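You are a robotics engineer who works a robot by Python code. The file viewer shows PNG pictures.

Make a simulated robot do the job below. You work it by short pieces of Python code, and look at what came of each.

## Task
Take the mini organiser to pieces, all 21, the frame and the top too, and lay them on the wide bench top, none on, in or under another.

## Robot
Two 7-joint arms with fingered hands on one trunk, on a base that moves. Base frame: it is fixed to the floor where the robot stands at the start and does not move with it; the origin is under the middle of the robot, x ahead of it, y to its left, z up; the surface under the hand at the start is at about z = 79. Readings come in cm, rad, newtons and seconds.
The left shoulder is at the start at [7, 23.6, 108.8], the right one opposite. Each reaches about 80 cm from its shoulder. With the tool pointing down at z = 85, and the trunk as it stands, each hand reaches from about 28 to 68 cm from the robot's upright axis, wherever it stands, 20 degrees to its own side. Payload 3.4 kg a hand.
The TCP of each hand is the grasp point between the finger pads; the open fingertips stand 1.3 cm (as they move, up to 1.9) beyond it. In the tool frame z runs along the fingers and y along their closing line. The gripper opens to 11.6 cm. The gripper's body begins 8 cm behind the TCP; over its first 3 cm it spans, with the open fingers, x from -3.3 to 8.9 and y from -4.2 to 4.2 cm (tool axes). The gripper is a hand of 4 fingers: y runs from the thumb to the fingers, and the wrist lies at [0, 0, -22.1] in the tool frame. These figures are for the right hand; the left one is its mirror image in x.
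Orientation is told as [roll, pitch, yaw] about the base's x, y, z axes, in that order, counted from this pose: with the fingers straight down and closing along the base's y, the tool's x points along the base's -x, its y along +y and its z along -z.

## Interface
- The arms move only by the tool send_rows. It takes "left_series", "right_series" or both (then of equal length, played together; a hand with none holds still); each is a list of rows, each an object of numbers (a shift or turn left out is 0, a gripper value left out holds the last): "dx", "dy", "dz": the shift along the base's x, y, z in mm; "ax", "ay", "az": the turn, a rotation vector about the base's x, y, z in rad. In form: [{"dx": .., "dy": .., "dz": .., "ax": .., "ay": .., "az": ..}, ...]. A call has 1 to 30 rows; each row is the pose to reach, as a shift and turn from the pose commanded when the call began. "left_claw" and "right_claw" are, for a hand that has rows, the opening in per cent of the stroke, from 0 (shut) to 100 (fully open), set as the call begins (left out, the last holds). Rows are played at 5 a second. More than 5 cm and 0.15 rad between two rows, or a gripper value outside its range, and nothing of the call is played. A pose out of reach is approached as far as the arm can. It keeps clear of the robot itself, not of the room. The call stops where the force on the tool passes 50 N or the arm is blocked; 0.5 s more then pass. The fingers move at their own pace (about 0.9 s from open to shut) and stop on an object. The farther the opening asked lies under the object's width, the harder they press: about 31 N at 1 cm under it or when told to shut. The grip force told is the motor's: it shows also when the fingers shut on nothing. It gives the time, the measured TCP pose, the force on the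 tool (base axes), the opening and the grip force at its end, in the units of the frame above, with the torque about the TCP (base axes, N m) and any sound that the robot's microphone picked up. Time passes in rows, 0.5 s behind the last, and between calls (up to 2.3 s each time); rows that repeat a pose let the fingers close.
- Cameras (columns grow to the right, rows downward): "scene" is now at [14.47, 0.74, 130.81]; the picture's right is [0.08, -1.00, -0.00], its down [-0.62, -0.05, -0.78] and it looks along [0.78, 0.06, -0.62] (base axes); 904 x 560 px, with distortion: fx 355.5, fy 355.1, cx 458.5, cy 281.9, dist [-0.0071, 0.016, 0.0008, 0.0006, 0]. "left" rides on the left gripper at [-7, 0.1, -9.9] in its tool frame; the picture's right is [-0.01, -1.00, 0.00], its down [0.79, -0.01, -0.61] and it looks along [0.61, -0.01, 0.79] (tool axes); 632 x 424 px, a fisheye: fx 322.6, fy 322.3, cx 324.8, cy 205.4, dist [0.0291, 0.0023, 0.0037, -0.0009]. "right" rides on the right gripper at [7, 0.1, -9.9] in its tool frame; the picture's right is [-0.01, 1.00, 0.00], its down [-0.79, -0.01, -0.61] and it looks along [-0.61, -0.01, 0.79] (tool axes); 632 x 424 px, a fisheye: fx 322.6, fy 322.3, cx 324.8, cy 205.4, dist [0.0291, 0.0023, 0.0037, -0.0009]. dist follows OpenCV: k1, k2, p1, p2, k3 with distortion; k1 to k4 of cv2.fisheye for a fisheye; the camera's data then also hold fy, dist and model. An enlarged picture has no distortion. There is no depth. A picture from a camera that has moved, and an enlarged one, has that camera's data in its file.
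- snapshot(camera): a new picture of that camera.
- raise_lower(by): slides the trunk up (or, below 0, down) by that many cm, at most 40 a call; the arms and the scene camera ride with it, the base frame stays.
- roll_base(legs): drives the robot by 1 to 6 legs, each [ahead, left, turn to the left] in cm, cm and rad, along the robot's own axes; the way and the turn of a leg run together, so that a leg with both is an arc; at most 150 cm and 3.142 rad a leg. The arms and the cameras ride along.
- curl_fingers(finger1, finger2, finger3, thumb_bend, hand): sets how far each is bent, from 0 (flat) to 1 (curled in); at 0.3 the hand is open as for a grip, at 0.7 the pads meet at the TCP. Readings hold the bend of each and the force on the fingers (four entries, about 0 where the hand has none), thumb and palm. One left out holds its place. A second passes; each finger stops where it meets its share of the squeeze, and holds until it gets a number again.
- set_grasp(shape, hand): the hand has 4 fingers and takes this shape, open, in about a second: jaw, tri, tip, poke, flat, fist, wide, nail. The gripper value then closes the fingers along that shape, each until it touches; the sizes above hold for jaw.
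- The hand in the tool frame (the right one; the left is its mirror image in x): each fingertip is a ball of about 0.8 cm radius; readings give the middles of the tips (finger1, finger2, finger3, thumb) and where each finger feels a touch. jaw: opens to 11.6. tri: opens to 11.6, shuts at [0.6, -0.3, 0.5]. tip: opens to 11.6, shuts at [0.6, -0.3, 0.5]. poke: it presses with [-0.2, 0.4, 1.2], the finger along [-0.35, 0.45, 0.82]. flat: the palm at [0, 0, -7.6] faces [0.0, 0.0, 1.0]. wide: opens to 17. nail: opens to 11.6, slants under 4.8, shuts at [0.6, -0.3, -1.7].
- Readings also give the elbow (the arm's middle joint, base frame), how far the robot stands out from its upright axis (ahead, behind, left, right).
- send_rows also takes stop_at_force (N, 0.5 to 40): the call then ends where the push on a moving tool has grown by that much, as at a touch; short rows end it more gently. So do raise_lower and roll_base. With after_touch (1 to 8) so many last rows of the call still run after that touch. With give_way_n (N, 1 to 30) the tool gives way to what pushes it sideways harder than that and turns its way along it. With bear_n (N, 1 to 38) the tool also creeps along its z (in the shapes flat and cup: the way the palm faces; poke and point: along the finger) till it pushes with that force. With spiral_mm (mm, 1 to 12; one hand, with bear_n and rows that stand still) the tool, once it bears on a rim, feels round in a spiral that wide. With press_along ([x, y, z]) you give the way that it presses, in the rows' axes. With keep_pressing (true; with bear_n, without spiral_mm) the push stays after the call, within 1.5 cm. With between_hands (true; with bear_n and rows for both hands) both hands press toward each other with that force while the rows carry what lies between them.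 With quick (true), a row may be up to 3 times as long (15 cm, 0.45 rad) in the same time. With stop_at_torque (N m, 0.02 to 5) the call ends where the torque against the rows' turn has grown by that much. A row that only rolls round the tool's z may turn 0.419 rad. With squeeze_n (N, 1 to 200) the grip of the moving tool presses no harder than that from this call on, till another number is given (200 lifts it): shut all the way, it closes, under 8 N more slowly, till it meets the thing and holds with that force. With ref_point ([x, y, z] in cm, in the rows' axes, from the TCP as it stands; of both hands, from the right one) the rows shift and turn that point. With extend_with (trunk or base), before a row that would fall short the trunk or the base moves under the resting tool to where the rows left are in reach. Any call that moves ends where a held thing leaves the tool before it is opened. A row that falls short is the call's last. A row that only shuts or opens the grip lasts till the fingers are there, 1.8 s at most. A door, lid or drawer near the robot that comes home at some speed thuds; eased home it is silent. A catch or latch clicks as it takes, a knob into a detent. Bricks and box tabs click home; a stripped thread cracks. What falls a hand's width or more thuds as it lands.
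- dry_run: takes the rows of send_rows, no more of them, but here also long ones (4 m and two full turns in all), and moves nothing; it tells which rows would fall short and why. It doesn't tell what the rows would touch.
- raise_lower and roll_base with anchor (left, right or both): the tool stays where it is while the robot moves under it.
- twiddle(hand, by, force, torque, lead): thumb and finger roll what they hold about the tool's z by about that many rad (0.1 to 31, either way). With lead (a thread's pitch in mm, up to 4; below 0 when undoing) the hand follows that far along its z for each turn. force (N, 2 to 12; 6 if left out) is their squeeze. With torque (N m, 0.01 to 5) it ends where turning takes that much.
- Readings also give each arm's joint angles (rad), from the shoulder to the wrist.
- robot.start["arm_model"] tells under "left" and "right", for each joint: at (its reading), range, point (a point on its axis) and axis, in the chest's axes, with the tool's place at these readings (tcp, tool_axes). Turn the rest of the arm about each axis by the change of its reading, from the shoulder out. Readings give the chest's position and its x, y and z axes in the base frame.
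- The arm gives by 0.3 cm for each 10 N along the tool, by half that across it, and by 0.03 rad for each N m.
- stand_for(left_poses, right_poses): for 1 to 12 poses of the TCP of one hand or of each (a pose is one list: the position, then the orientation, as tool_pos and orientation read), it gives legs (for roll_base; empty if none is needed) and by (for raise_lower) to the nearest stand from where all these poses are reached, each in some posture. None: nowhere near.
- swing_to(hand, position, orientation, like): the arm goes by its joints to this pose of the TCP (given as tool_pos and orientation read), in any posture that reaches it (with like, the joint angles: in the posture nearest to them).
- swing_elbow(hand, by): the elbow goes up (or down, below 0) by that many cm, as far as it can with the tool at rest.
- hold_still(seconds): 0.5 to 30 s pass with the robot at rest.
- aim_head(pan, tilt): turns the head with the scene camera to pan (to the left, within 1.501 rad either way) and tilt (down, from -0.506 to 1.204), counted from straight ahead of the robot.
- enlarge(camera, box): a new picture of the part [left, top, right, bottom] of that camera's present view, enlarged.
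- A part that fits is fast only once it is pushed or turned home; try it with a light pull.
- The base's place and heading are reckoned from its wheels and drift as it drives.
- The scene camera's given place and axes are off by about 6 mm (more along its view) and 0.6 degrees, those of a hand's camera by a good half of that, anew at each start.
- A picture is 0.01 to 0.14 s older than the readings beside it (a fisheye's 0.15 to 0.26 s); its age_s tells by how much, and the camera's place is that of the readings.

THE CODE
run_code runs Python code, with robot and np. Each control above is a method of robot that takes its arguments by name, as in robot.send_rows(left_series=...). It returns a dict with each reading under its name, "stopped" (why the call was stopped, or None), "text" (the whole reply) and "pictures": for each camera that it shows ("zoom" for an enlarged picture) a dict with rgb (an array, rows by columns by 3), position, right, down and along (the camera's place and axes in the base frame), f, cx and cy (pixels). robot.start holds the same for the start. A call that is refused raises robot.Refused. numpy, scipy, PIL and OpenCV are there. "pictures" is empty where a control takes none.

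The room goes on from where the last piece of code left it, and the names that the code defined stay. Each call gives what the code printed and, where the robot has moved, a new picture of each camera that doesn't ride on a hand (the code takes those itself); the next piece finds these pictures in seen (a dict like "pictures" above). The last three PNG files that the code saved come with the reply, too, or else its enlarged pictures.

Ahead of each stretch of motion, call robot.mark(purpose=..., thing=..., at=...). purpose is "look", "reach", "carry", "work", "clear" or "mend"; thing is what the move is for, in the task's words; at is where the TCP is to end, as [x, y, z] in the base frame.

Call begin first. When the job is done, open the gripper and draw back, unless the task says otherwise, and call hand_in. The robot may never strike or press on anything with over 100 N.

Request:
begin()

```text
The code runs in /workdir/runs/start0.
time: 0.0
left_tool_pos: [51.65, 24.95, 120.47]
left_orientation: [-0.001, -0.002, 0.0]
left_force: [-0.3, 0.0, 0.0]
left_torque: [0.0, 0.0, 0.02]
left_gripper_width: 11.6
left_grasp_force: 0.0
left_shape: jaw
left_bend: [0.3, 0.3, 0.3, 0.3]
left_finger forces: [0.1, 0.1, 0.0, 0.1, 0.0, 0.0]
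left_fingertips: [[-1.95, 6.55, 0.52], [1.95, 6.59, 0.46], [1.85, -6.58, 0.5], [-1.95, -6.6, 0.52]]
left_joint angles: [2.454, 0.353, -2.189, 0.754, -0.838, 2.009, -1.265]
left_elbow: [24.7, 31.05, 128.01]
right_tool_pos: [54.03, -18.29, 112.17]
right_orientation: [0.0, -0.001, -0.001]
right_force: [0.6, -0.2, -0.1]
right_torque: [-0.01, 0.0, -0.01]
right_gripper_width: 11.59
right_grasp_force: 0.0
right_shape: jaw
right_bend: [0.3, 0.3, 0.3, 0.3]
right_finger forces: [0.0, 0.0, 0.0, 0.0, 0.0, 0.0]
right_fingertips: [[1.87, 6.6, 0.51], [-1.87, 6.57, 0.5], [-1.88, -6.64, 0.44], [1.98, -6.57, 0.55]]
right_joint angles: [2.046, 0.426, -1.511, 0.998, -1.328, 2.011, 2.213]
right_elbow: [30.13, -32.69, 120.98]
trunk travel left (down, up): [-59.4, 34.6]
robot x, y, heading: [-0.16, 0.38, 0.003]
stands out: [61.1, 26.3, 38.1, 38.9]
chest position: [0.4, -0.04, 108.83]
chest axes: [[1.0, 0.0, -0.0032], [0.0, 1.0, -0.0001], [0.0032, 0.0001, 1.0]]
head pan, tilt: [0.08, 0.668]
at 0 s; pictures: scene
```

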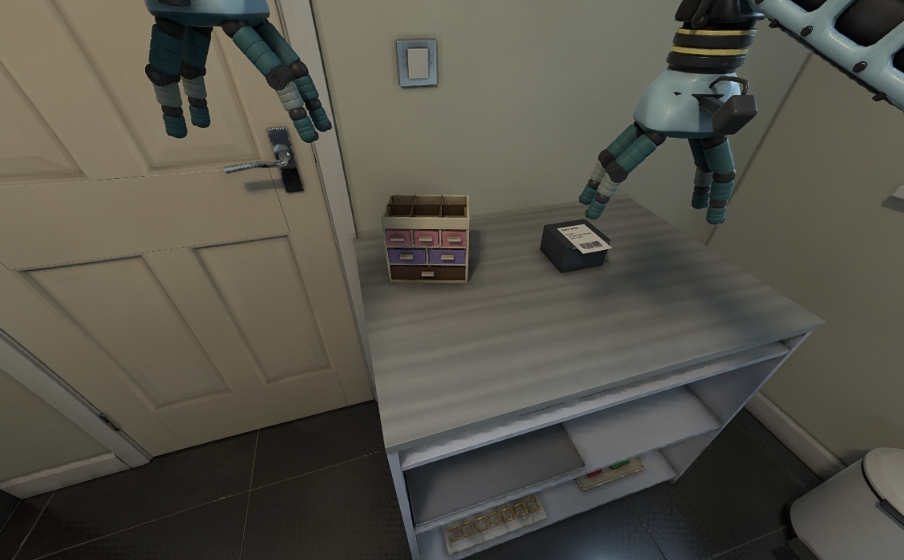

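```python
print(robot.start.keys())
z=robot.enlarge(camera="scene", box=[360,180,500,300])
print({k:v for k,v in z['pictures']['zoom'].items() if k!='rgb'})
print(z['pictures']['zoom']['rgb'].shape)
print({k:v for k,v in robot.start['pictures']['scene'].items() if k!='rgb'})
print(robot.start['arm_model'])
```

```text
dict_keys(['stopped', 'text', 'time', 'left_tool_pos', 'left_orientation', 'left_force', 'left_torque', 'left_gripper_width', 'left_grasp_force', 'left_shape', 'left_bend', 'left_finger forces', 'left_fingertips', 'left_joint angles', 'left_elbow', 'right_tool_pos', 'right_orientation', 'right_force', 'right_torque', 'right_gripper_width', 'right_grasp_force', 'right_shape', 'right_bend', 'right_finger forces', 'right_fingertips', 'right_joint angles', 'right_elbow', 'trunk travel left (down, up)', 'robot x, y, heading', 'stands out', 'chest position', 'chest axes', 'head pan, tilt', 'pictures', 'arm_model'])
{'position': array([ 14.47,   0.74, 130.81]), 'right': array([ 8.010e-02, -9.968e-01, -2.000e-04]), 'down': array([-0.6197, -0.0497, -0.7832]), 'along': array([ 0.7807,  0.0629, -0.6217]), 'f': 1667.0, 'cx': 585.9, 'cy': 479.1, 'age_s': 0.039}
(564, 904, 3)
{'position': array([ 14.47,   0.74, 130.81]), 'right': array([ 8.010e-02, -9.968e-01, -2.000e-04]), 'down': array([-0.6197, -0.0497, -0.7832]), 'along': array([ 0.7807,  0.0629, -0.6217]), 'f': 355.5, 'cx': 458.5, 'cy': 281.9, 'fy': 355.1, 'dist': array([-0.0071,  0.016 ,  0.0008,  0.0006,  0.    ]), 'model': 'radial', 'age_s': 0.039}
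{'left': {'at': [2.45376, 0.35308, -2.18812, 0.75381, -0.83828, 2.00852, -1.26536], 'range': [[-1.15192, 2.96706], [-0.40143, 2.56563], [-2.56563, 2.56563], [0.03491, 2.51327], [-2.86234, 2.86234], [-2.00713, 2.00713], [-3.00197, 3.00197]], 'point': [[6.65, 16.91, 0.03], [6.65, 23.6, 0.03], [11.52, 26.43, 6.0], [24.68, 30.86, 19.49], [32.9, 30.5, 25.39], [50.68, 24.89, 34.24], [50.71, 24.89, 28.74]], 'axis': [[0.0, -1.0, -0.0001], [-0.7746, -0.0001, 0.6324], [-0.5935, -0.3456, -0.7269], [0.5051, 0.5432, -0.6707], [-0.8616, 0.2717, -0.4289], [0.3, 0.9539, 0.0015], [-0.0057, 0.0002, 1.0]], 'slides': [False, False, False, False, False, False, False], 'tcp': [50.81, 24.89, 12.1], 'tool_axes': [[-1.0, -0.0007, -0.0057], [-0.0007, 1.0, -0.0002], [0.0057, -0.0002, -1.0]]}, 'right': {'at': [2.0457, 0.42569, -1.51093, 0.9992, -1.32785, 2.01114, 2.21273], 'range': [[-1.15192, 2.96706], [-0.40143, 2.56563], [-2.56563, 2.56563], [0.03491, 2.51327], [-2.86234, 2.86234], [-2.00713, 2.00713], [-3.00197, 3.00197]], 'point': [[6.65, -16.93, 0.03], [6.65, -23.62, 0.03], [13.29, -27.01, 3.47], [29.74, -32.31, 12.18], [38.18, -29.46, 17.0], [53.08, -18.29, 25.89], [53.12, -18.29, 20.39]], 'axis': [[0.0, -1.0, -0.0001], [0.46, 0.0001, -0.8879], [0.8086, -0.413, 0.4189], [-0.4812, -0.0546, 0.8749], [0.7222, 0.5411, 0.4309], [-0.5981, 0.8014, -0.0039], [0.0065, 0.0, -1.0]], 'slides': [False, False, False, False, False, False, False], 'tcp': [53.22, -18.29, 3.75], 'tool_axes': [[-1.0, 0.0008, -0.0065], [0.0008, 1.0, 0.0], [0.0065, 0.0, -1.0]]}}
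at 0 s; pictures: 002_zoom.png
```

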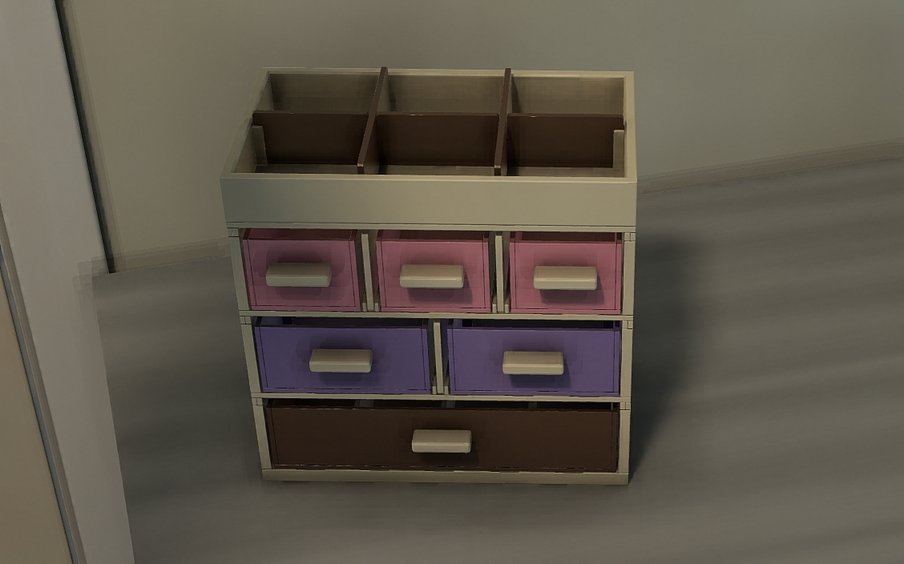

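```python
import cv2, os
from PIL import Image
def save(rgb,name,scale=1,gamma=1.0):
    a=rgb.astype(np.float32)/255
    a=np.clip(a**gamma,0,1)
    im=Image.fromarray((a*255).astype(np.uint8))
    if scale!=1: im=im.resize((int(im.width*scale),int(im.height*scale)),Image.LANCZOS)
    im.save(name)
z=robot.enlarge(camera="scene", box=[375,185,480,240])
save(z['pictures']['zoom']['rgb'],'a.png',1.5,0.6)
z=robot.enlarge(camera="scene", box=[375,225,480,290])
save(z['pictures']['zoom']['rgb'],'b.png',1.5,0.6)
l=robot.snapshot(camera='left');r=robot.snapshot(camera='right')
save(np.concatenate([l['pictures']['left']['rgb'],r['pictures']['right']['rgb']],1),'c.png',1.3,0.7)
print({k:v for k,v in l['pictures']['left'].items() if k!='rgb'})
print({k:v for k,v in r['pictures']['right'].items() if k!='rgb'})
print(l['text'])
```

```text
{'position': array([ 58.65,  24.89, 130.55]), 'right': array([ 1.1e-02, -1.0e+00,  2.0e-04]), 'down': array([-0.7946, -0.0086,  0.607 ]), 'along': array([-0.607 , -0.0068, -0.7947]), 'f': 322.6, 'cx': 324.8, 'cy': 205.4, 'fy': 322.3, 'dist': array([ 0.0291,  0.0023,  0.0037, -0.0009]), 'model': 'fisheye', 'age_s': 0.215}
{'position': array([ 46.9 , -18.22, 122.1 ]), 'right': array([8.9e-03, 1.0e+00, 7.0e-04]), 'down': array([ 0.7951, -0.0075,  0.6064]), 'along': array([ 0.6064, -0.005 , -0.7951]), 'f': 322.6, 'cx': 324.8, 'cy': 205.4, 'fy': 322.3, 'dist': array([ 0.0291,  0.0023,  0.0037, -0.0009]), 'model': 'fisheye', 'age_s': 0.231}
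taken
at 0 s; pictures: a.png, b.png, c.png
```

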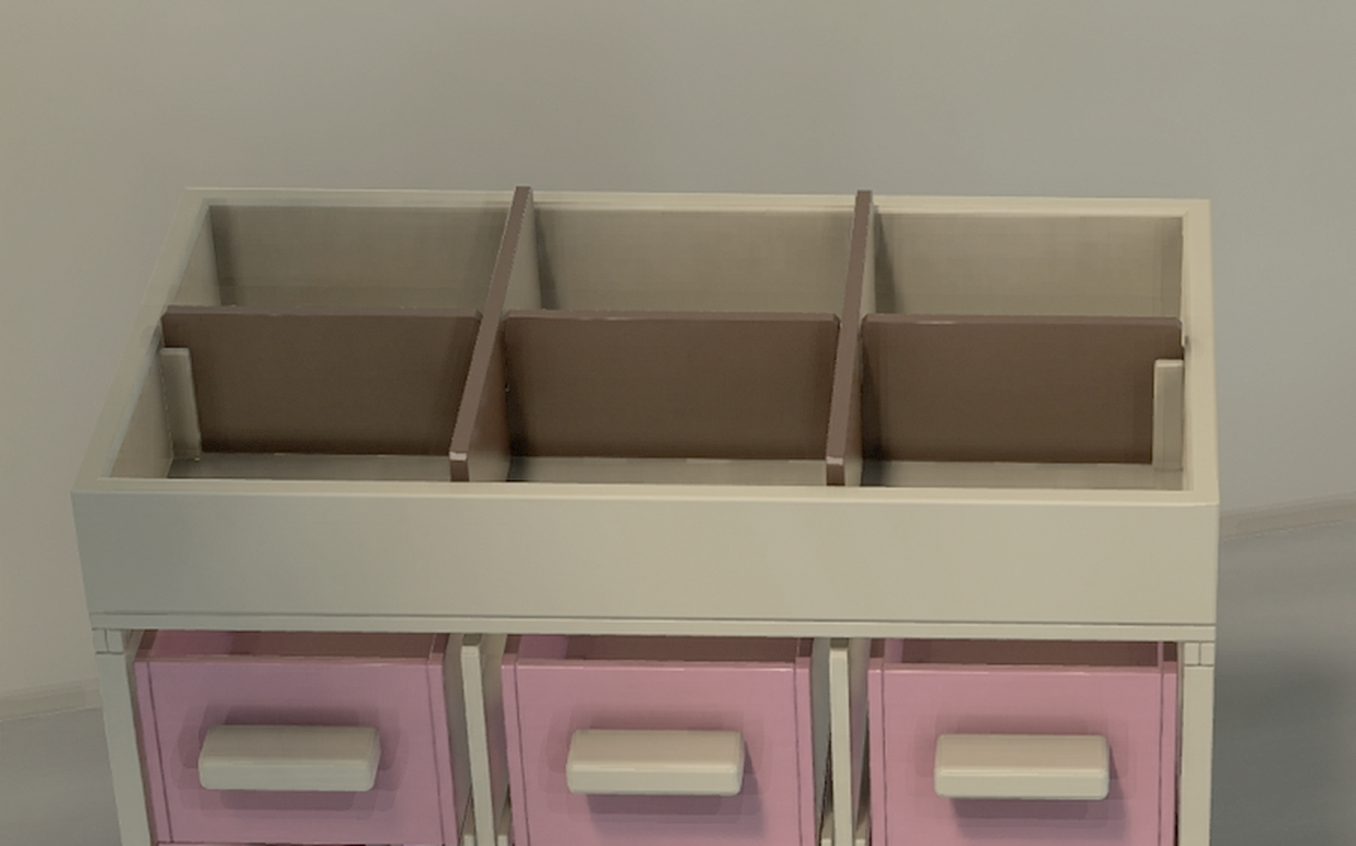

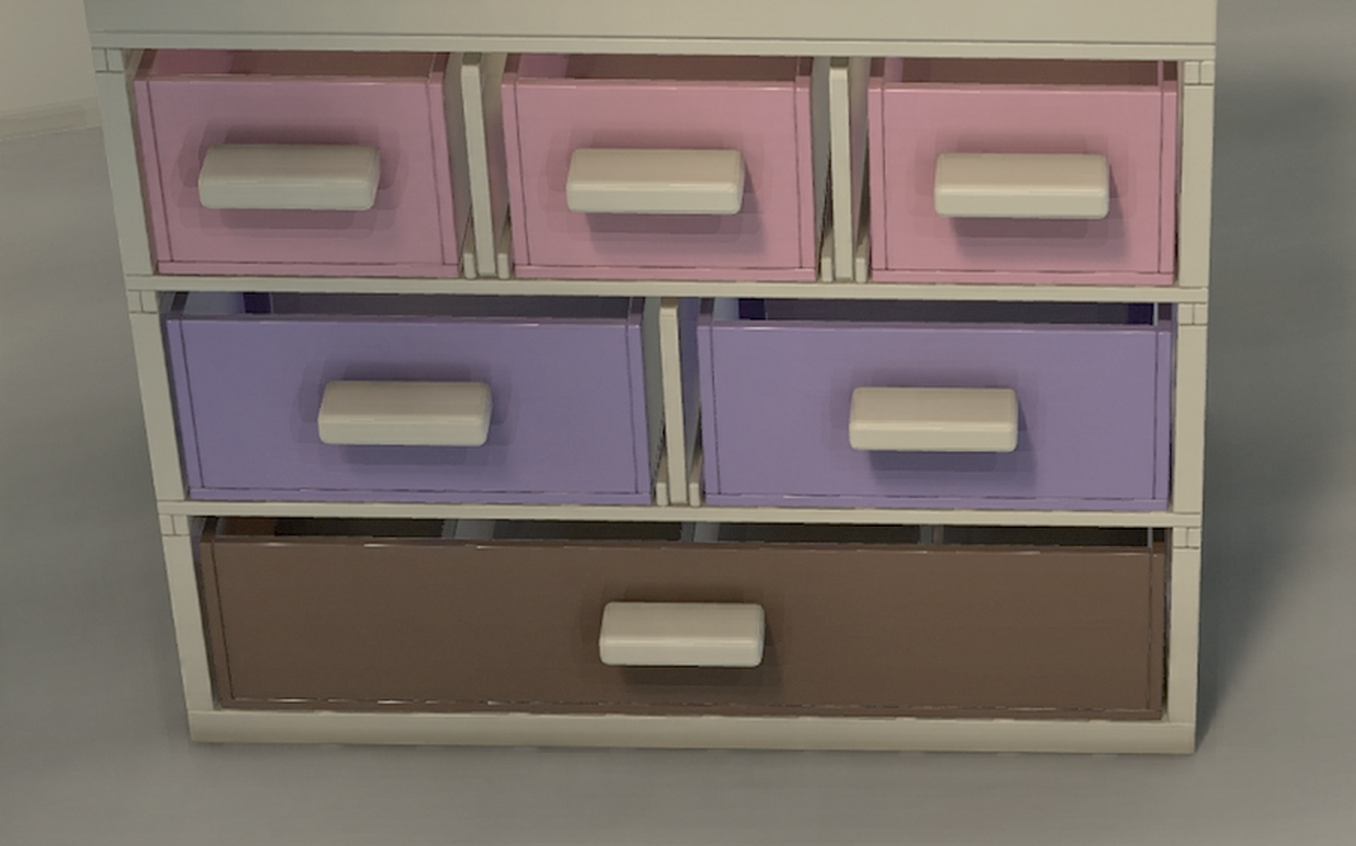

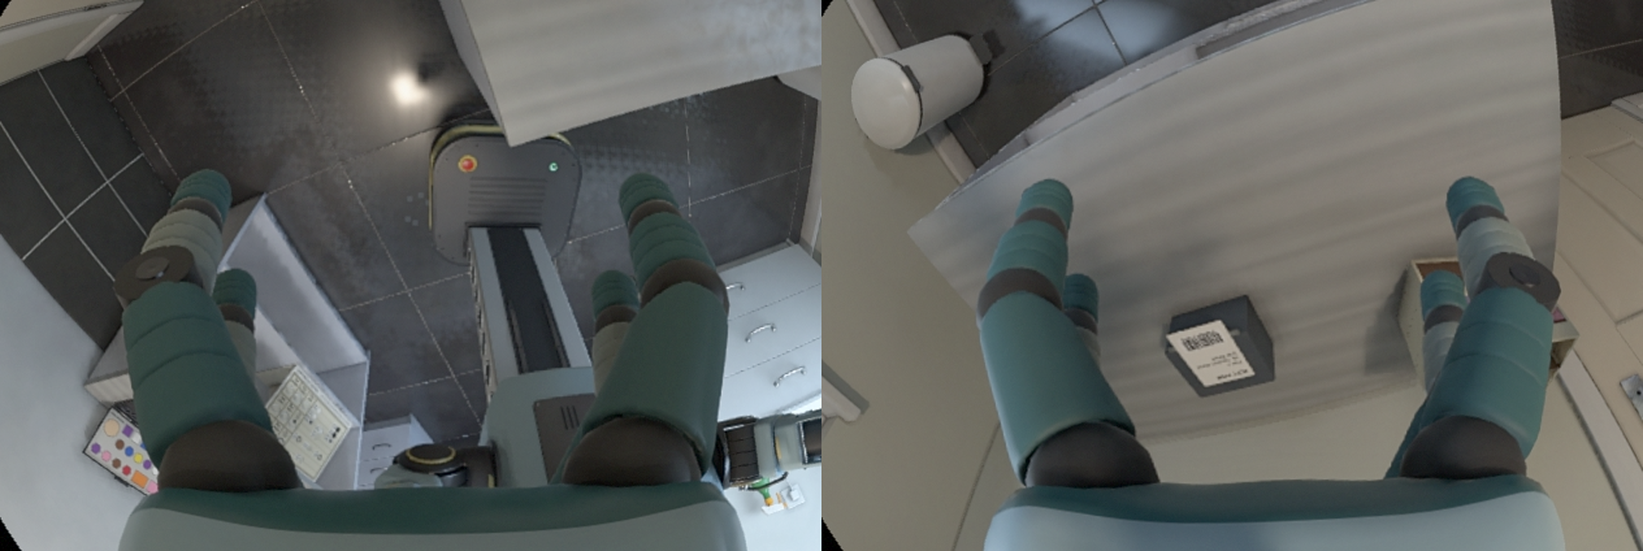

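```python
def ray(p,u,v):
    x=(u-p['cx'])/p['f']; y=(v-p['cy'])/p.get('fy',p['f'])
    if 'dist' in p:
        K=np.array([[p['f'],0,p['cx']],[0,p['fy'],p['cy']],[0,0,1.]])
        pt=np.array([[[u,v]]],float)
        if p['model']=='fisheye':
            th_d=np.hypot(x,y); th=th_d; k=p['dist']
            for _ in range(20):
                th=th_d/(1+k[0]*th**2+k[1]*th**4+k[2]*th**6+k[3]*th**8)
            s=np.sin(th)/max(th_d,1e-9)
            d=p['right']*x*s+p['down']*y*s+p['along']*np.cos(th)
            return d/np.linalg.norm(d)
        x,y=cv2.undistortPoints(pt,K,np.array(p['dist']))[0,0]
    d=p['right']*x+p['down']*y+p['along']
    return d/np.linalg.norm(d)
def onz(p,u,v,z):
    d=ray(p,u,v); return p['position']+d*(z-p['position'][2])/d[2]
def onplane(p,u,v,p0,n):
    d=ray(p,u,v); n=np.array(n,float); return p['position']+d*((np.array(p0)-p['position'])@n)/(d@n)
def proj(p,P):
    P=np.atleast_2d(np.array(P,float))-p['position']
    X=P@p['right'];Y=P@p['down'];Z=P@p['along']
    if 'dist' in p:
        k=p['dist']
        if p['model']=='fisheye':
            r=np.hypot(X,Y); th=np.arctan2(r,Z); td=th*(1+k[0]*th**2+k[1]*th**4+k[2]*th**6+k[3]*th**8)
            x=X/r*td;y=Y/r*td
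        else:
            x0=X/Z;y0=Y/Z;r2=x0**2+y0**2;f=1+k[0]*r2+k[1]*r2**2+k[4]*r2**3
            x=x0*f+2*k[2]*x0*y0+k[3]*(r2+2*x0**2);y=y0*f+k[2]*(r2+2*y0**2)+2*k[3]*x0*y0
        return np.stack([x*p['f']+p['cx'],y*p['fy']+p['cy']],1)
    return np.stack([X/Z*p['f']+p['cx'],Y/Z*p['f']+p['cy']],1)
def tri(obs):
    A=np.zeros((3,3));b=np.zeros(3)
    for p,u,v in obs:
        d=ray(p,u,v);M=np.eye(3)-np.outer(d,d);A+=M;b+=M@p['position']
    X=np.linalg.solve(A,b)
    return X,[float(np.linalg.norm((np.eye(3)-np.outer(ray(p,u,v),ray(p,u,v)))@(X-p['position']))) for p,u,v in obs]
np.set_printoptions(precision=2,suppress=True,linewidth=160)
S0=robot.start['pictures']['scene']; R0=r['pictures']['right']; L0=l['pictures']['left']
for n,(u,v) in dict(FL=(386,448),FR=(826,322),BR=(630,198),BL=(353,239),oFL=(390,282),oFR=(468,283),bx1=(561,273),bx2=(604,265),bx3=(540,249)).items():
    print(n,onz(S0,u,v,79))
print(tri([(S0,826,322),(R0,909/1.3-632,230/1.3)]))
print(tri([(S0,386,448),(L0,510/1.3,146/1.3)]))
Z0=robot.enlarge(camera="scene", box=[360,180,500,300])['pictures']['zoom']
a=onz(Z0,262,480,79);b=onz(Z0,628,485,79);print(a,b,np.linalg.norm(a-b))
u=(b-a)/np.linalg.norm(b-a);n=np.cross(u,[0,0,1]);print(n,np.degrees(np.arctan2(n[1],n[0])))
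for nm,(uu,vv) in dict(tl=(221,179),tr=(637,182),topbotR=(636,231),sh2=(633,320),sh1=(631,402),base=(629,475)).items():
    print(nm,onplane(Z0,uu,vv,a,n))
zt=onplane(Z0,637,182,a,n)[2]
print(onz(Z0,263,68,zt),onz(Z0,634,72,zt))
```

```text
FL [39.36 13.49 79.  ]
FR [ 72.51 -69.48  79.  ]
BR [129.13 -47.49  79.  ]
BL [96.28 36.65 79.  ]
oFL [78.21 21.99 79.  ]
oFR [79.3   3.74 79.  ]
bx1 [ 84.98 -18.47  79.  ]
bx2 [ 89.21 -29.65  79.  ]
bx3 [ 95.28 -14.45  79.  ]
(array([ 72.52, -69.1 ,  78.82]), [0.3901079334509248, 0.39010793345095496])
(array([39.35, 13.33, 79.16]), [0.13472578096750865, 0.13472578096750348])
[78.17 22.11 79.  ] [79.23  3.86 79.  ] 18.28232049650287
[-1.   -0.06  0.  ] -176.67374379833046
tl [78.18 21.87 95.8 ]
tr [79.23  3.73 95.87]
topbotR [79.23  3.72 93.44]
sh2 [79.23  3.78 88.75]
sh1 [79.23  3.79 84.09]
base [79.23  3.82 79.63]
[89.33 22.61 95.87] [90.32  4.5  95.87]
at 0 s; pictures: 007_zoom.png
```

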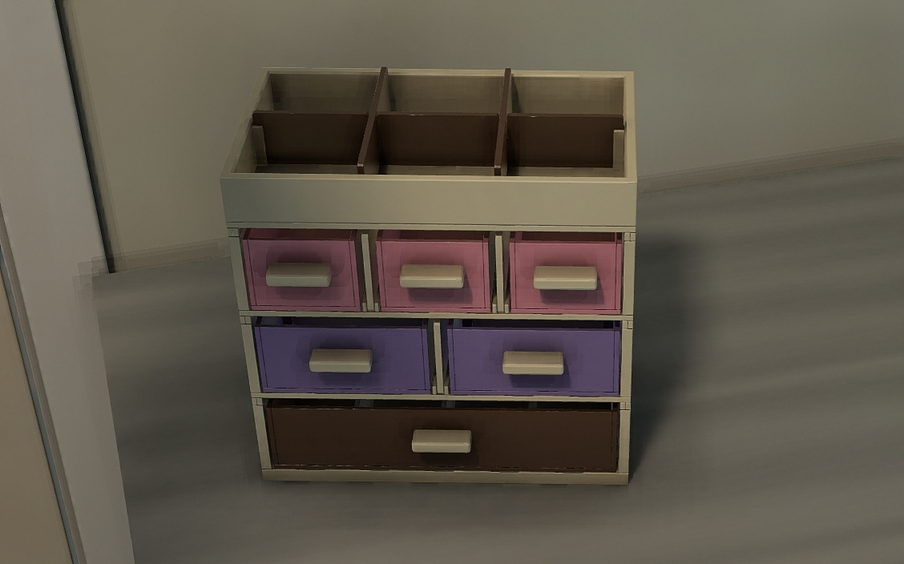

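```python
save(L0['rgb'],'a.png',2.2,0.7)
z=robot.enlarge(camera="scene", box=[520,200,640,290]);save(z['pictures']['zoom']['rgb'],'b.png',1,0.7)
z=robot.enlarge(camera="scene", box=[440,215,480,290]);save(z['pictures']['zoom']['rgb'],'c.png',1.6,0.7)
for (u,v) in [(470,125),(540,130),(430,150),(580,165),(432,230),(575,230)]:
    print([onz(L0,u/1.3,v/1.3,zz) for zz in (10,20,30)])
```

```text
[array([19.76, 10.28, 10.  ]), array([22.99, 11.49, 20.  ]), array([26.22, 12.7 , 30.  ])]
[array([ 19.29, -11.28,  10.  ]), array([22.55, -8.28, 20.  ]), array([25.82, -5.28, 30.  ])]
[array([11.42, 21.99, 10.  ]), array([15.33, 22.23, 20.  ]), array([19.25, 22.47, 30.  ])]
[array([  8.46, -26.44,  10.  ]), array([ 12.62, -22.18,  20.  ]), array([ 16.78, -17.92,  30.  ])]
[array([-17.56,  20.72,  10.  ]), array([-11.23,  21.06,  20.  ]), array([-4.91, 21.41, 30.  ])]
[array([-16.38, -29.9 ,  10.  ]), array([-10.16, -25.35,  20.  ]), array([ -3.93, -20.81,  30.  ])]
at 0 s; pictures: a.png, b.png, c.png
```

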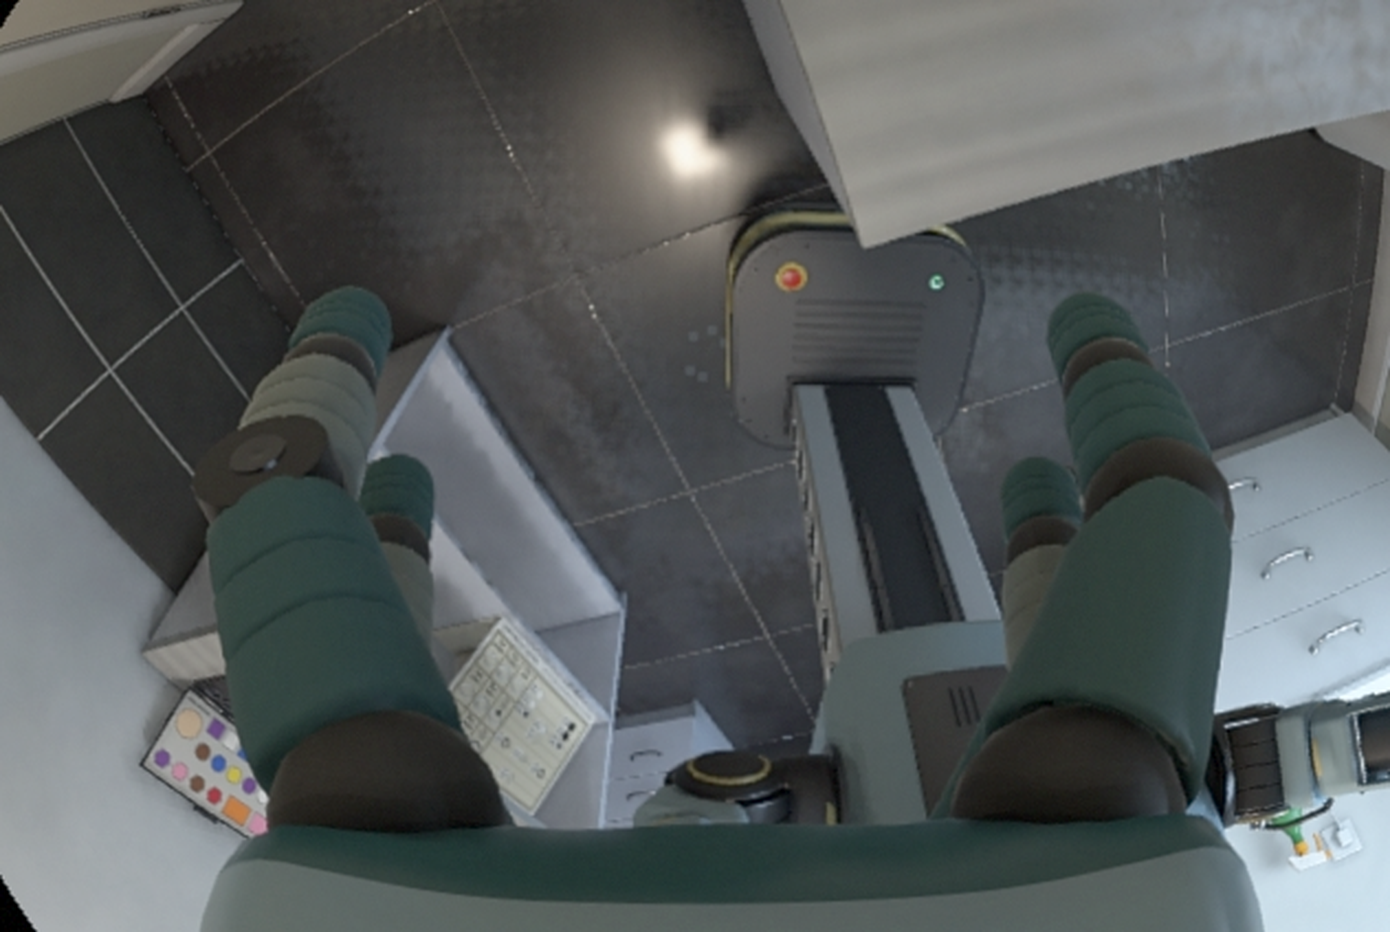

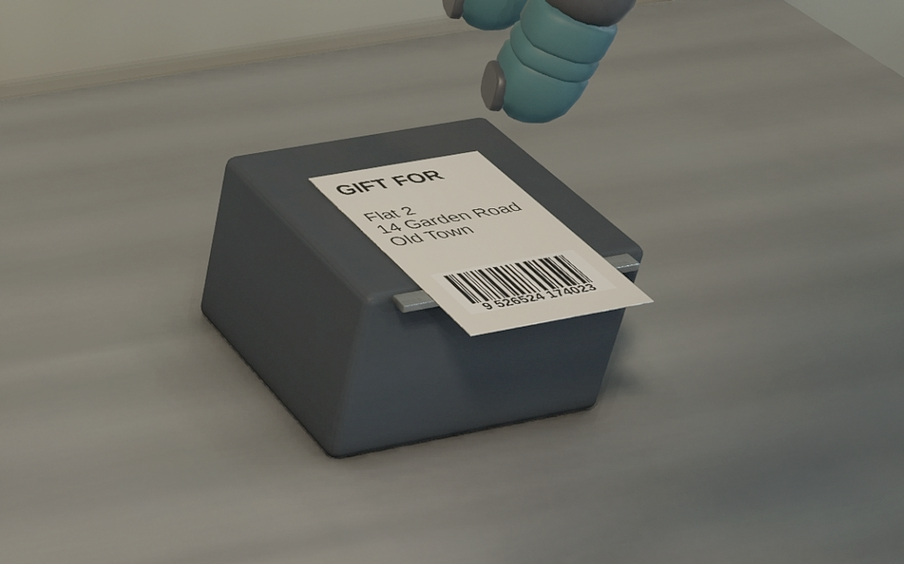

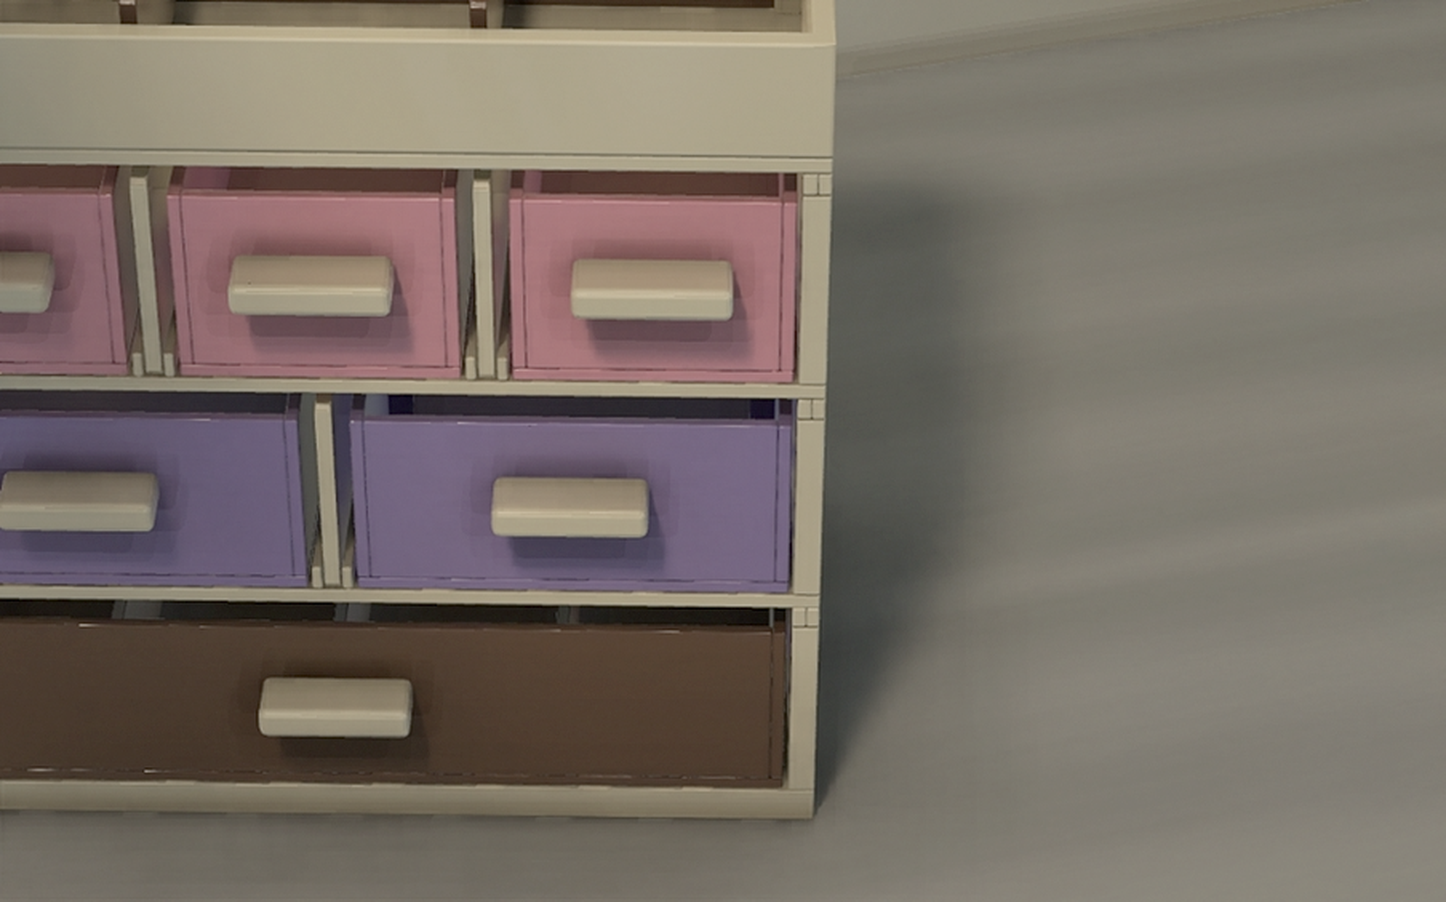

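```python
O=np.array([39.36,13.4,0]); hd=np.arctan2(33.15,82.7); E2=np.array([np.cos(hd),np.sin(hd),0]);E1=np.array([np.sin(hd),-np.cos(hd),0]);EZ=np.array([0,0,1.])
def toB(P): P=np.array(P,float)-O; return np.array([P@E1,P@E2,P[2]])
def toW(b): return O+b[0]*E1+b[1]*E2+b[2]*EZ
print(hd)
z=robot.enlarge(camera="left", box=[310,70,470,215]);ZL=z['pictures']['zoom'];save(ZL['rgb'],'a.png',1.3,0.6)
z=robot.enlarge(camera="scene", box=[370,300,850,560]);ZS=z['pictures']['zoom'];save(ZS['rgb'],'b.png',1.5,0.6)
print('bench foot',toB(onz(S0,675,483,0)))
print('chest',[toB(onz(L0,u/2.2,v/2.2,0)) for u,v in [(1340,410),(1230,455),(1000,575)]])
print('bin',[toB(onz(S0,u,v,0)) for u,v in [(790,510),(790,540)]])
print('door handle',[toB(onplane(S0,u,v,toW([0,57,0]),E2)) for u,v in [(225,170),(290,160)]])
print('wall foot',[toB(onz(S0,u,v,0)) for u,v in [(150,457),(372,402),(750,410),(830,478)]])
for zz in (0,5,10,20,25): print(zz,onz(L0,830/2.2,210/2.2,zz),onz(L0,830/2.2,232/2.2,zz),onz(L0,985/2.2,300/2.2,zz),onz(L0,725/2.2,320/2.2,zz),onz(L0,780/2.2,447/2.2,zz))
```

```text
0.38123584759572976
bench foot [89.48  0.97  0.  ]
chest [array([ 134.32, -121.97,    0.  ]), array([  93.56, -123.65,    0.  ]), array([  20.57, -141.76,    0.  ])]
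bin [array([118.61, -15.8 ,   0.  ]), array([110.41, -21.63,   0.  ])]
door handle [array([-22.84,  57.  , 102.73]), array([ -9.77,  57.  , 103.49])]
wall foot [array([-86.18,  65.15,   0.  ]), array([-6.79, 63.59,  0.  ]), array([139.37,  14.81,   0.  ]), array([141.37, -12.24,   0.  ])]
0 [17.12  2.45  0.  ] [12.62  2.08  0.  ] [ -0.38 -32.44   0.  ] [-7.06 22.01  0.  ] [-39.48   8.68   0.  ]
5 [18.71  3.31  5.  ] [14.38  2.95  5.  ] [  1.88 -30.24   5.  ] [-4.55 22.12  5.  ] [-35.72   9.3    5.  ]
10 [20.3   4.17 10.  ] [16.15  3.83 10.  ] [  4.14 -28.05  10.  ] [-2.03 22.23 10.  ] [-31.97   9.92  10.  ]
20 [23.48  5.89 20.  ] [19.67  5.57 20.  ] [  8.66 -23.66  20.  ] [ 3.   22.45 20.  ] [-24.45  11.16  20.  ]
25 [25.07  6.75 25.  ] [21.43  6.45 25.  ] [ 10.92 -21.46  25.  ] [ 5.52 22.56 25.  ] [-20.69  11.79  25.  ]
at 0 s; pictures: a.png, b.png
```

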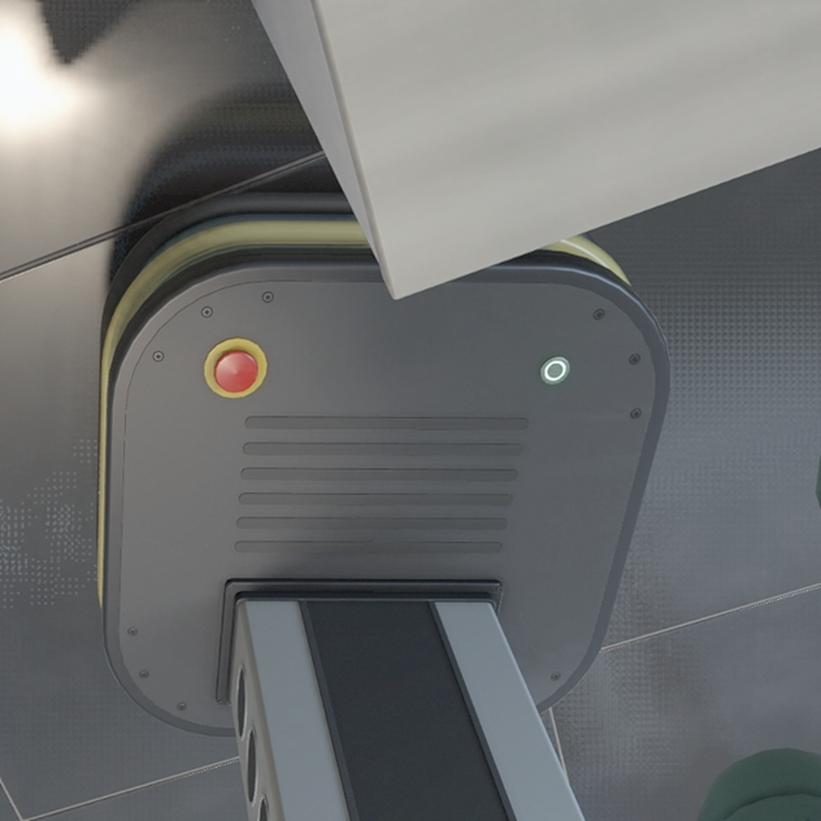

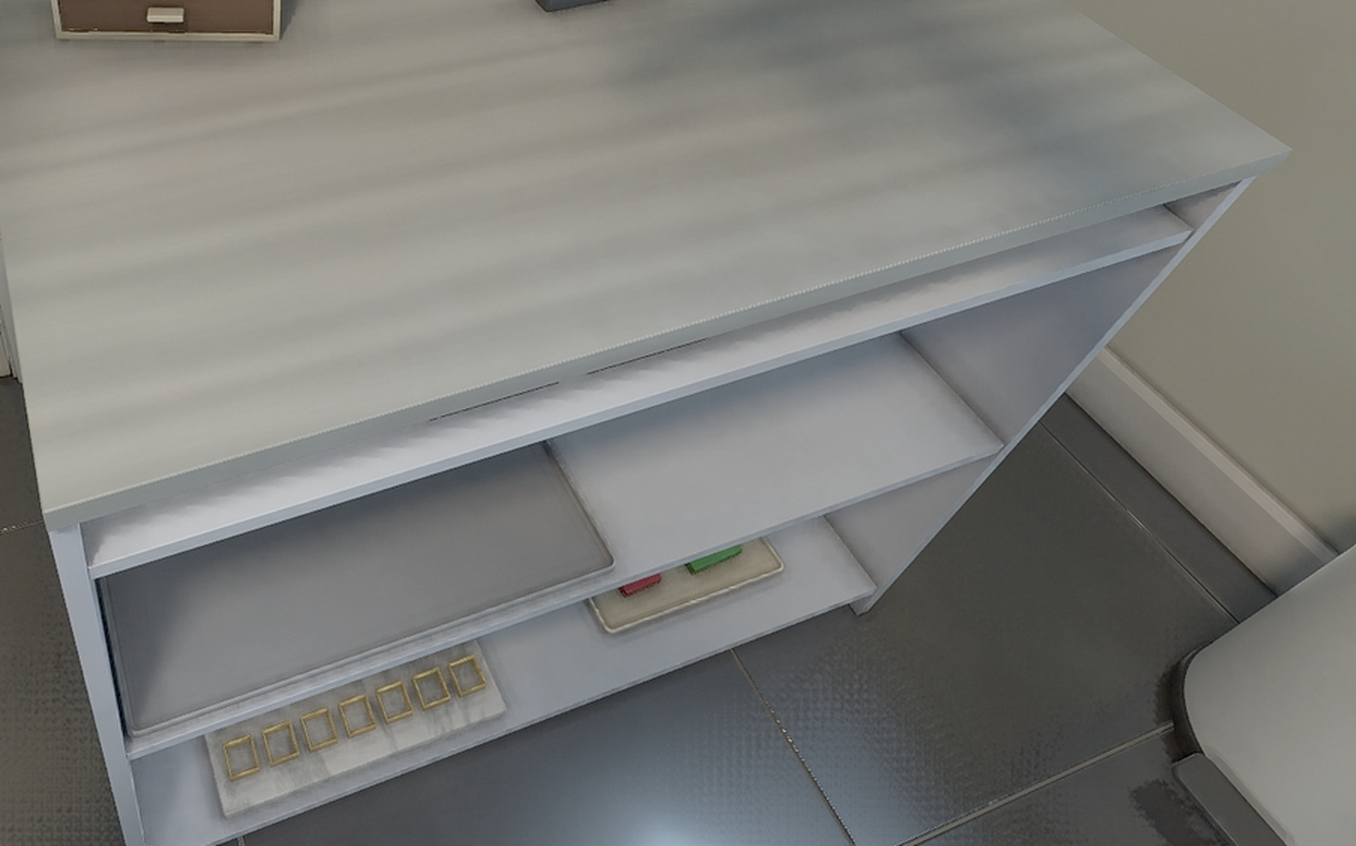

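```python
from scipy.spatial.transform import Rotation as Rot
tgt=toW([40,-27.5,0]); cur=np.array(robot.start['robot x, y, heading'])
th=hd-cur[2]; d=tgt[:2]-cur[:2]; a=cur[2]+th/2
leg=np.array([np.cos(a)*d[0]+np.sin(a)*d[1],-np.sin(a)*d[0]+np.cos(a)*d[1]])/(np.sin(th/2)/(th/2))
print(tgt,leg,th)
robot.mark(purpose="reach",thing="mini organiser",at=[84,13,100])
st=robot.roll_base(legs=[[float(leg[0]),float(leg[1]),float(th)]])
print(st['stopped'])
st=robot.aim_head(pan=0.0,tilt=0.93)
print(st['text'])
```

```text
[ 28.72 -33.96   0.  ] [ 21.92 -39.46] 0.37823584759572976
None
time: 4.3
left_tool_pos: [68.74, 7.07, 120.57]
left_orientation: [0.0, 0.001, 0.376]
left_force: [-0.3, 0.0, -0.2]
left_torque: [0.01, -0.01, -0.02]
left_gripper_width: 11.6
left_grasp_force: 0.0
left_shape: jaw
left_bend: [0.3, 0.3, 0.3, 0.3]
left_finger forces: [0.1, 0.0, 0.0, 0.0, 0.1, 0.0]
left_fingertips: [[-1.95, 6.55, 0.52], [1.95, 6.59, 0.46], [1.85, -6.58, 0.5], [-1.95, -6.6, 0.52]]
left_joint angles: [2.452, 0.353, -2.189, 0.75, -0.838, 2.011, -1.265]
left_elbow: [42.13, 2.89, 128.49]
right_tool_pos: [86.73, -32.12, 112.13]
right_orientation: [-0.001, 0.001, 0.375]
right_force: [0.0, -0.8, -0.4]
right_torque: [0.0, 0.03, 0.01]
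right_gripper_width: 11.59
right_grasp_force: 0.1
right_shape: jaw
right_bend: [0.3, 0.3, 0.3, 0.3]
right_finger forces: [0.0, 0.0, 0.0, 0.0, 0.0, 0.0]
right_fingertips: [[1.87, 6.6, 0.51], [-1.87, 6.57, 0.5], [-1.88, -6.64, 0.44], [1.98, -6.57, 0.55]]
right_joint angles: [2.046, 0.426, -1.511, 1.0, -1.326, 2.012, 2.213]
right_elbow: [69.65, -54.2, 121.0]
trunk travel left (down, up): [-59.4, 34.6]
robot x, y, heading: [29.85, -35.21, 0.375]
stands out: [61.2, 26.3, 38.1, 38.9]
chest position: [30.24, -34.86, 108.75]
chest axes: [[0.9303, 0.3668, -0.0032], [-0.3668, 0.9303, -0.0001], [0.003, 0.0013, 1.0]]
head pan, tilt: [-0.002, 0.929]
at 4 s; pictures: scene
```

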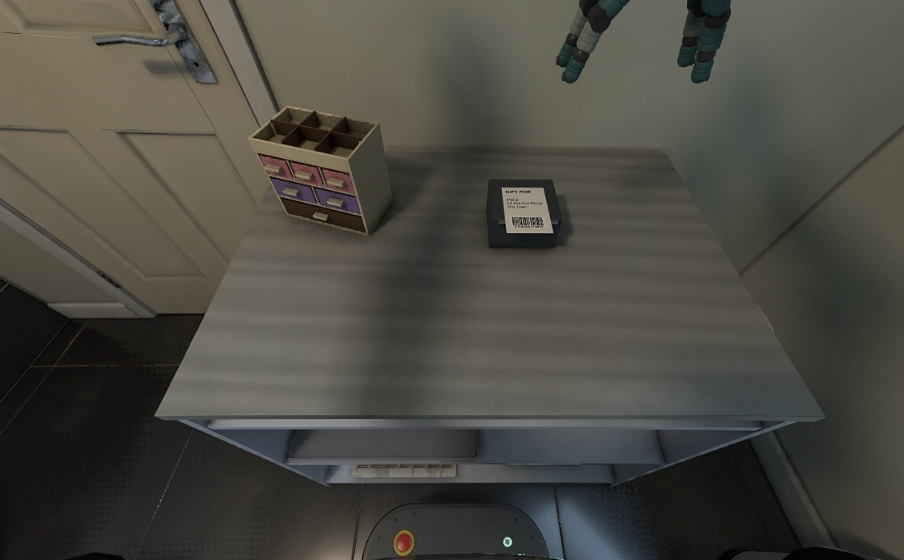

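```python
S1=seen['scene']
for n,(u,v) in dict(FL=(155,415),FR=(824,417),BR=(666,152),oFL=(286,215),oFR=(369,235),oBR=(392,201),bx1=(489,248),bx2=(554,248)).items():
    print(n,toB(onz(S1,u,v,79)))
print(toB(list(st['robot x, y, heading'][:2])+[0]))
Z1=robot.enlarge(camera="scene", box=[240,95,400,245])['pictures']['zoom'];save(Z1['rgb'],'a.png',1.5,0.7)
print(Z1['rgb'].shape,Z1['f'])
l=robot.snapshot(camera='left');r=robot.snapshot(camera='right');L1=l['pictures']['left'];R1=r['pictures']['right']
save(np.concatenate([L1['rgb'],R1['rgb']],1),'c.png',1.3,0.7)
print(toB(onz(S1,460,503,8)),toB(onz(S1,460,510,20)),toB(onz(S1,460,484,0)),toB(onz(S1,460,484,6)))
```

```text
FL [ 0.41  0.99 79.  ]
FR [90.47  0.26 79.  ]
BR [91.43 61.41 79.  ]
oFL [ 6.9  40.27 79.  ]
oFR [24.52 34.52 79.  ]
oBR [27.92 44.34 79.  ]
bx1 [47.46 30.98 79.  ]
bx2 [59.61 30.9  79.  ]
[ 41.58 -26.91   0.  ]
(564, 904, 3) 1332.8
[41.92 -3.79  8.  ] [41.85 -6.3  20.  ] [42.    1.97  0.  ] [41.98  1.24  6.  ]
at 4 s; pictures: a.png, c.png
```

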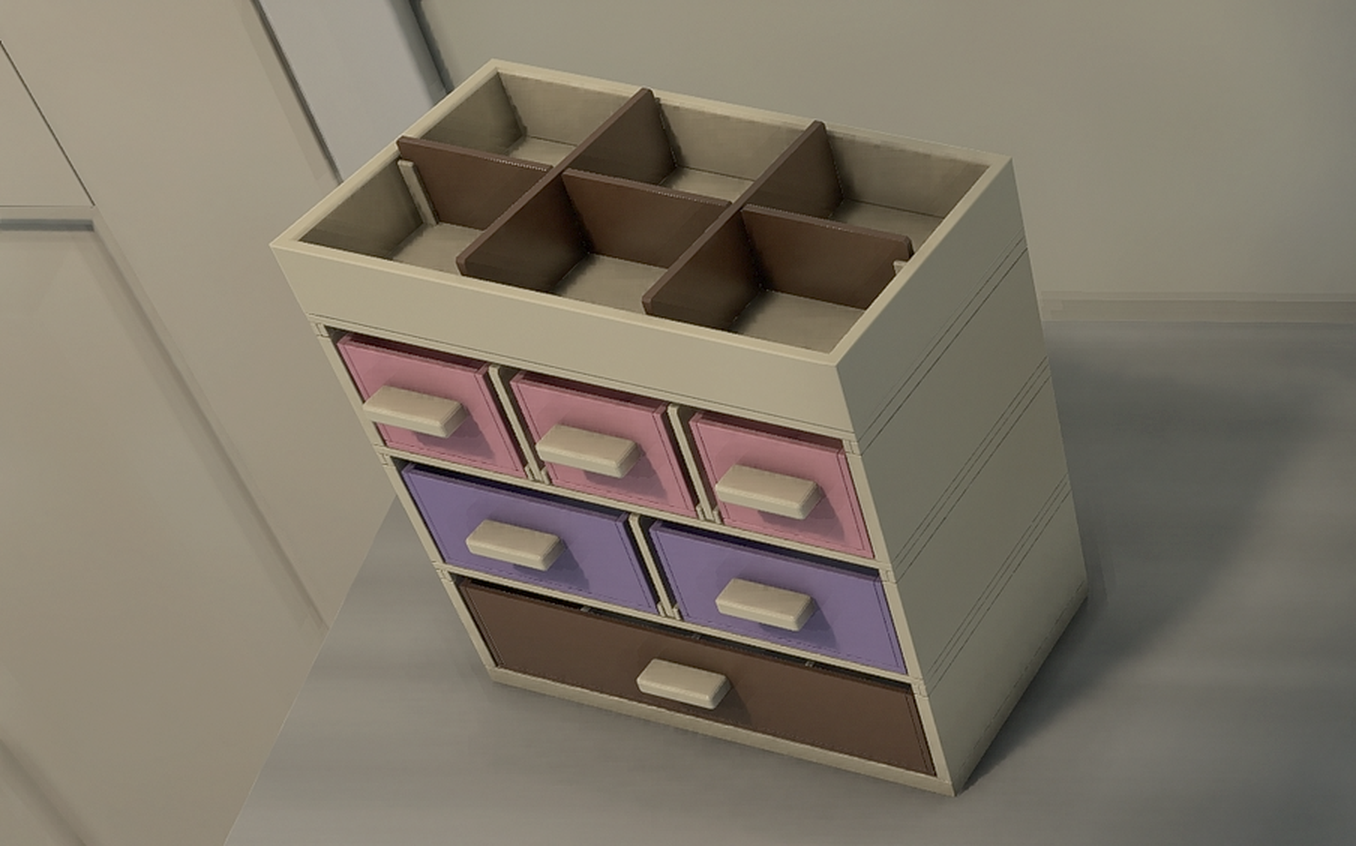

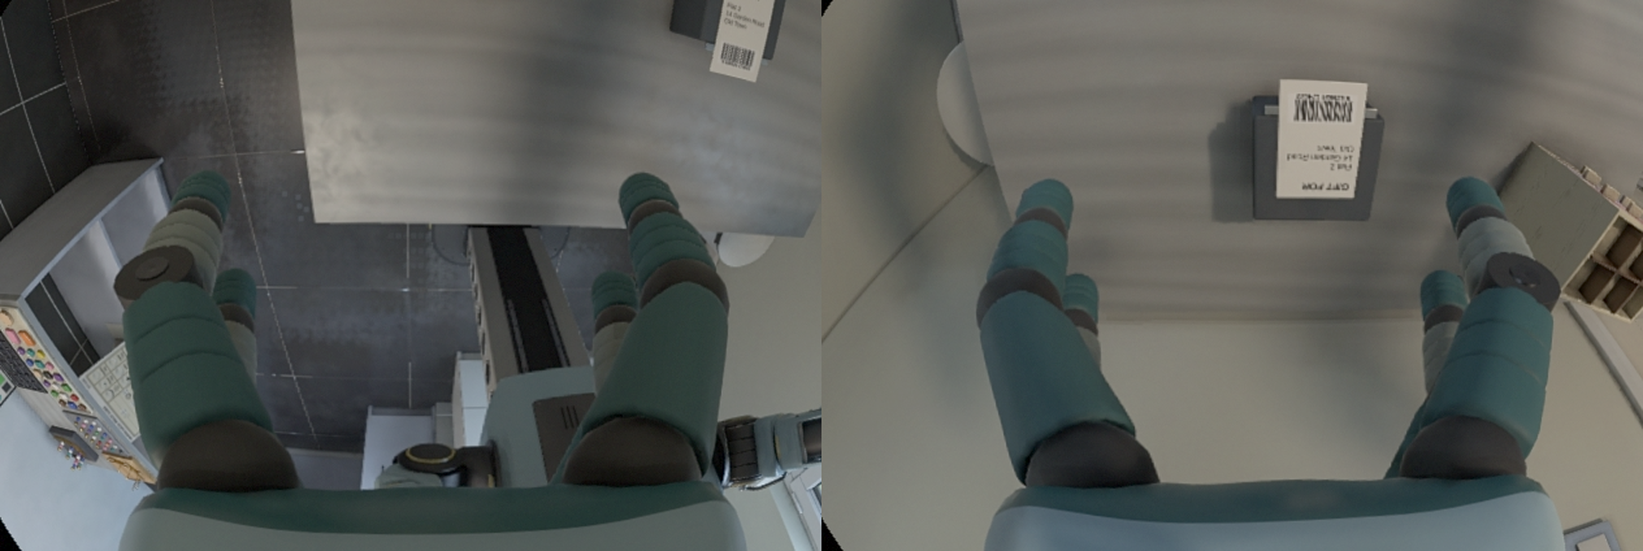

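```python
from scipy.optimize import least_squares
# bench frame anew
O=onz(S1,155,415,79).copy();O[2]=0; hd=0.374;E2=np.array([np.cos(hd),np.sin(hd),0]);E1=np.array([np.sin(hd),-np.cos(hd),0])
RB=np.stack([E1,E2,EZ],1)  # bench->world
AM=robot.start['arm_model']
def fk(h,q,all=False):
    m=AM[h];R=np.eye(3);t=np.zeros(3);pts=[];axs=[]
    for i in range(7):
        a=np.array(m['axis'][i]);a=a/np.linalg.norm(a);p=np.array(m['point'][i])
        pts.append(R@p+t);axs.append(R@a)
        Ri=Rot.from_rotvec(a*(q[i]-m['at'][i])).as_matrix()
        t=t+R@(p-Ri@p);R=R@Ri
    P=R@np.array(m['tcp'])+t;T=R@np.array(m['tool_axes']).T
    return (P,T,np.array(pts),np.array(axs)) if all else (P,T)
R_DOWN=np.diag([-1.,1,-1])
def ori2R(o): return Rot.from_euler('xyz',o).as_matrix()@R_DOWN
def R2ori(R): return Rot.from_matrix(R@R_DOWN.T).as_euler('xyz')
def chest(s): return np.array(s['chest position']),np.array(s['chest axes']).T
for h in ('left','right'):
    P,T=fk(h,st[h+'_joint angles']);c,C=chest(st)
    print(C@P+c,st[h+'_tool_pos'],R2ori(C@T),st[h+'_orientation'])
pts={'TFL':(270,245),'TFR':(836,364),'TBR':(1012,157),'TBL':(492,59),'BFR':(955,797),'BFL':(493,682),'BBR':(1087,597)}
def boxpts(x):
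    cx,cy,a,W,D,H=x[:6];u=np.array([np.cos(a),np.sin(a),0]);v=np.array([-np.sin(a),np.cos(a),0]);c=np.array([cx,cy,79.])
    f=lambda i,j,k: toW(c+u*i*W/2+v*j*D/2+EZ*k*H)
    return {'TFL':f(-1,-1,1),'TFR':f(1,-1,1),'TBR':f(1,1,1),'TBL':f(-1,1,1),'BFR':f(1,-1,0),'BFL':f(-1,-1,0),'BBR':f(1,1,0),'BBL':f(-1,1,0)}
def res(x):
    B=boxpts(x);return np.concatenate([proj(Z1,B[k])[0]-np.array(v)/1.5 for k,v in pts.items()])
o=least_squares(res,[17,42,-0.3,18,11,17]);print(o.x,np.degrees(o.x[2]),o.fun)
ORG=o.x.copy()
print(toB(list(st['robot x, y, heading'][:2])+[0]),toB(onz(S1,824,417,79)),toB(onz(S1,666,152,79)))
```

```text
[ 68.39   7.02 120.66] [68.74, 7.07, 120.57] [-0.   -0.    0.38] [0.0, 0.001, 0.376]
[ 86.42 -32.35 112.34] [86.73, -32.12, 112.13] [ 0.   -0.    0.38] [-0.001, 0.001, 0.375]
[17.06 41.42 -0.32 18.36 11.   17.  ] -18.28178522548409 [-0.86 -0.34 -2.35 -0.62 -1.4   0.68 -0.49  1.91  1.67  0.65  1.42 -0.56  3.31 -1.9 ]
[ 41.37 -27.61   0.  ] [90.06 -0.08 79.  ] [90.57 61.08 79.  ]
at 4 s; pictures: none, as the robot has not moved
```

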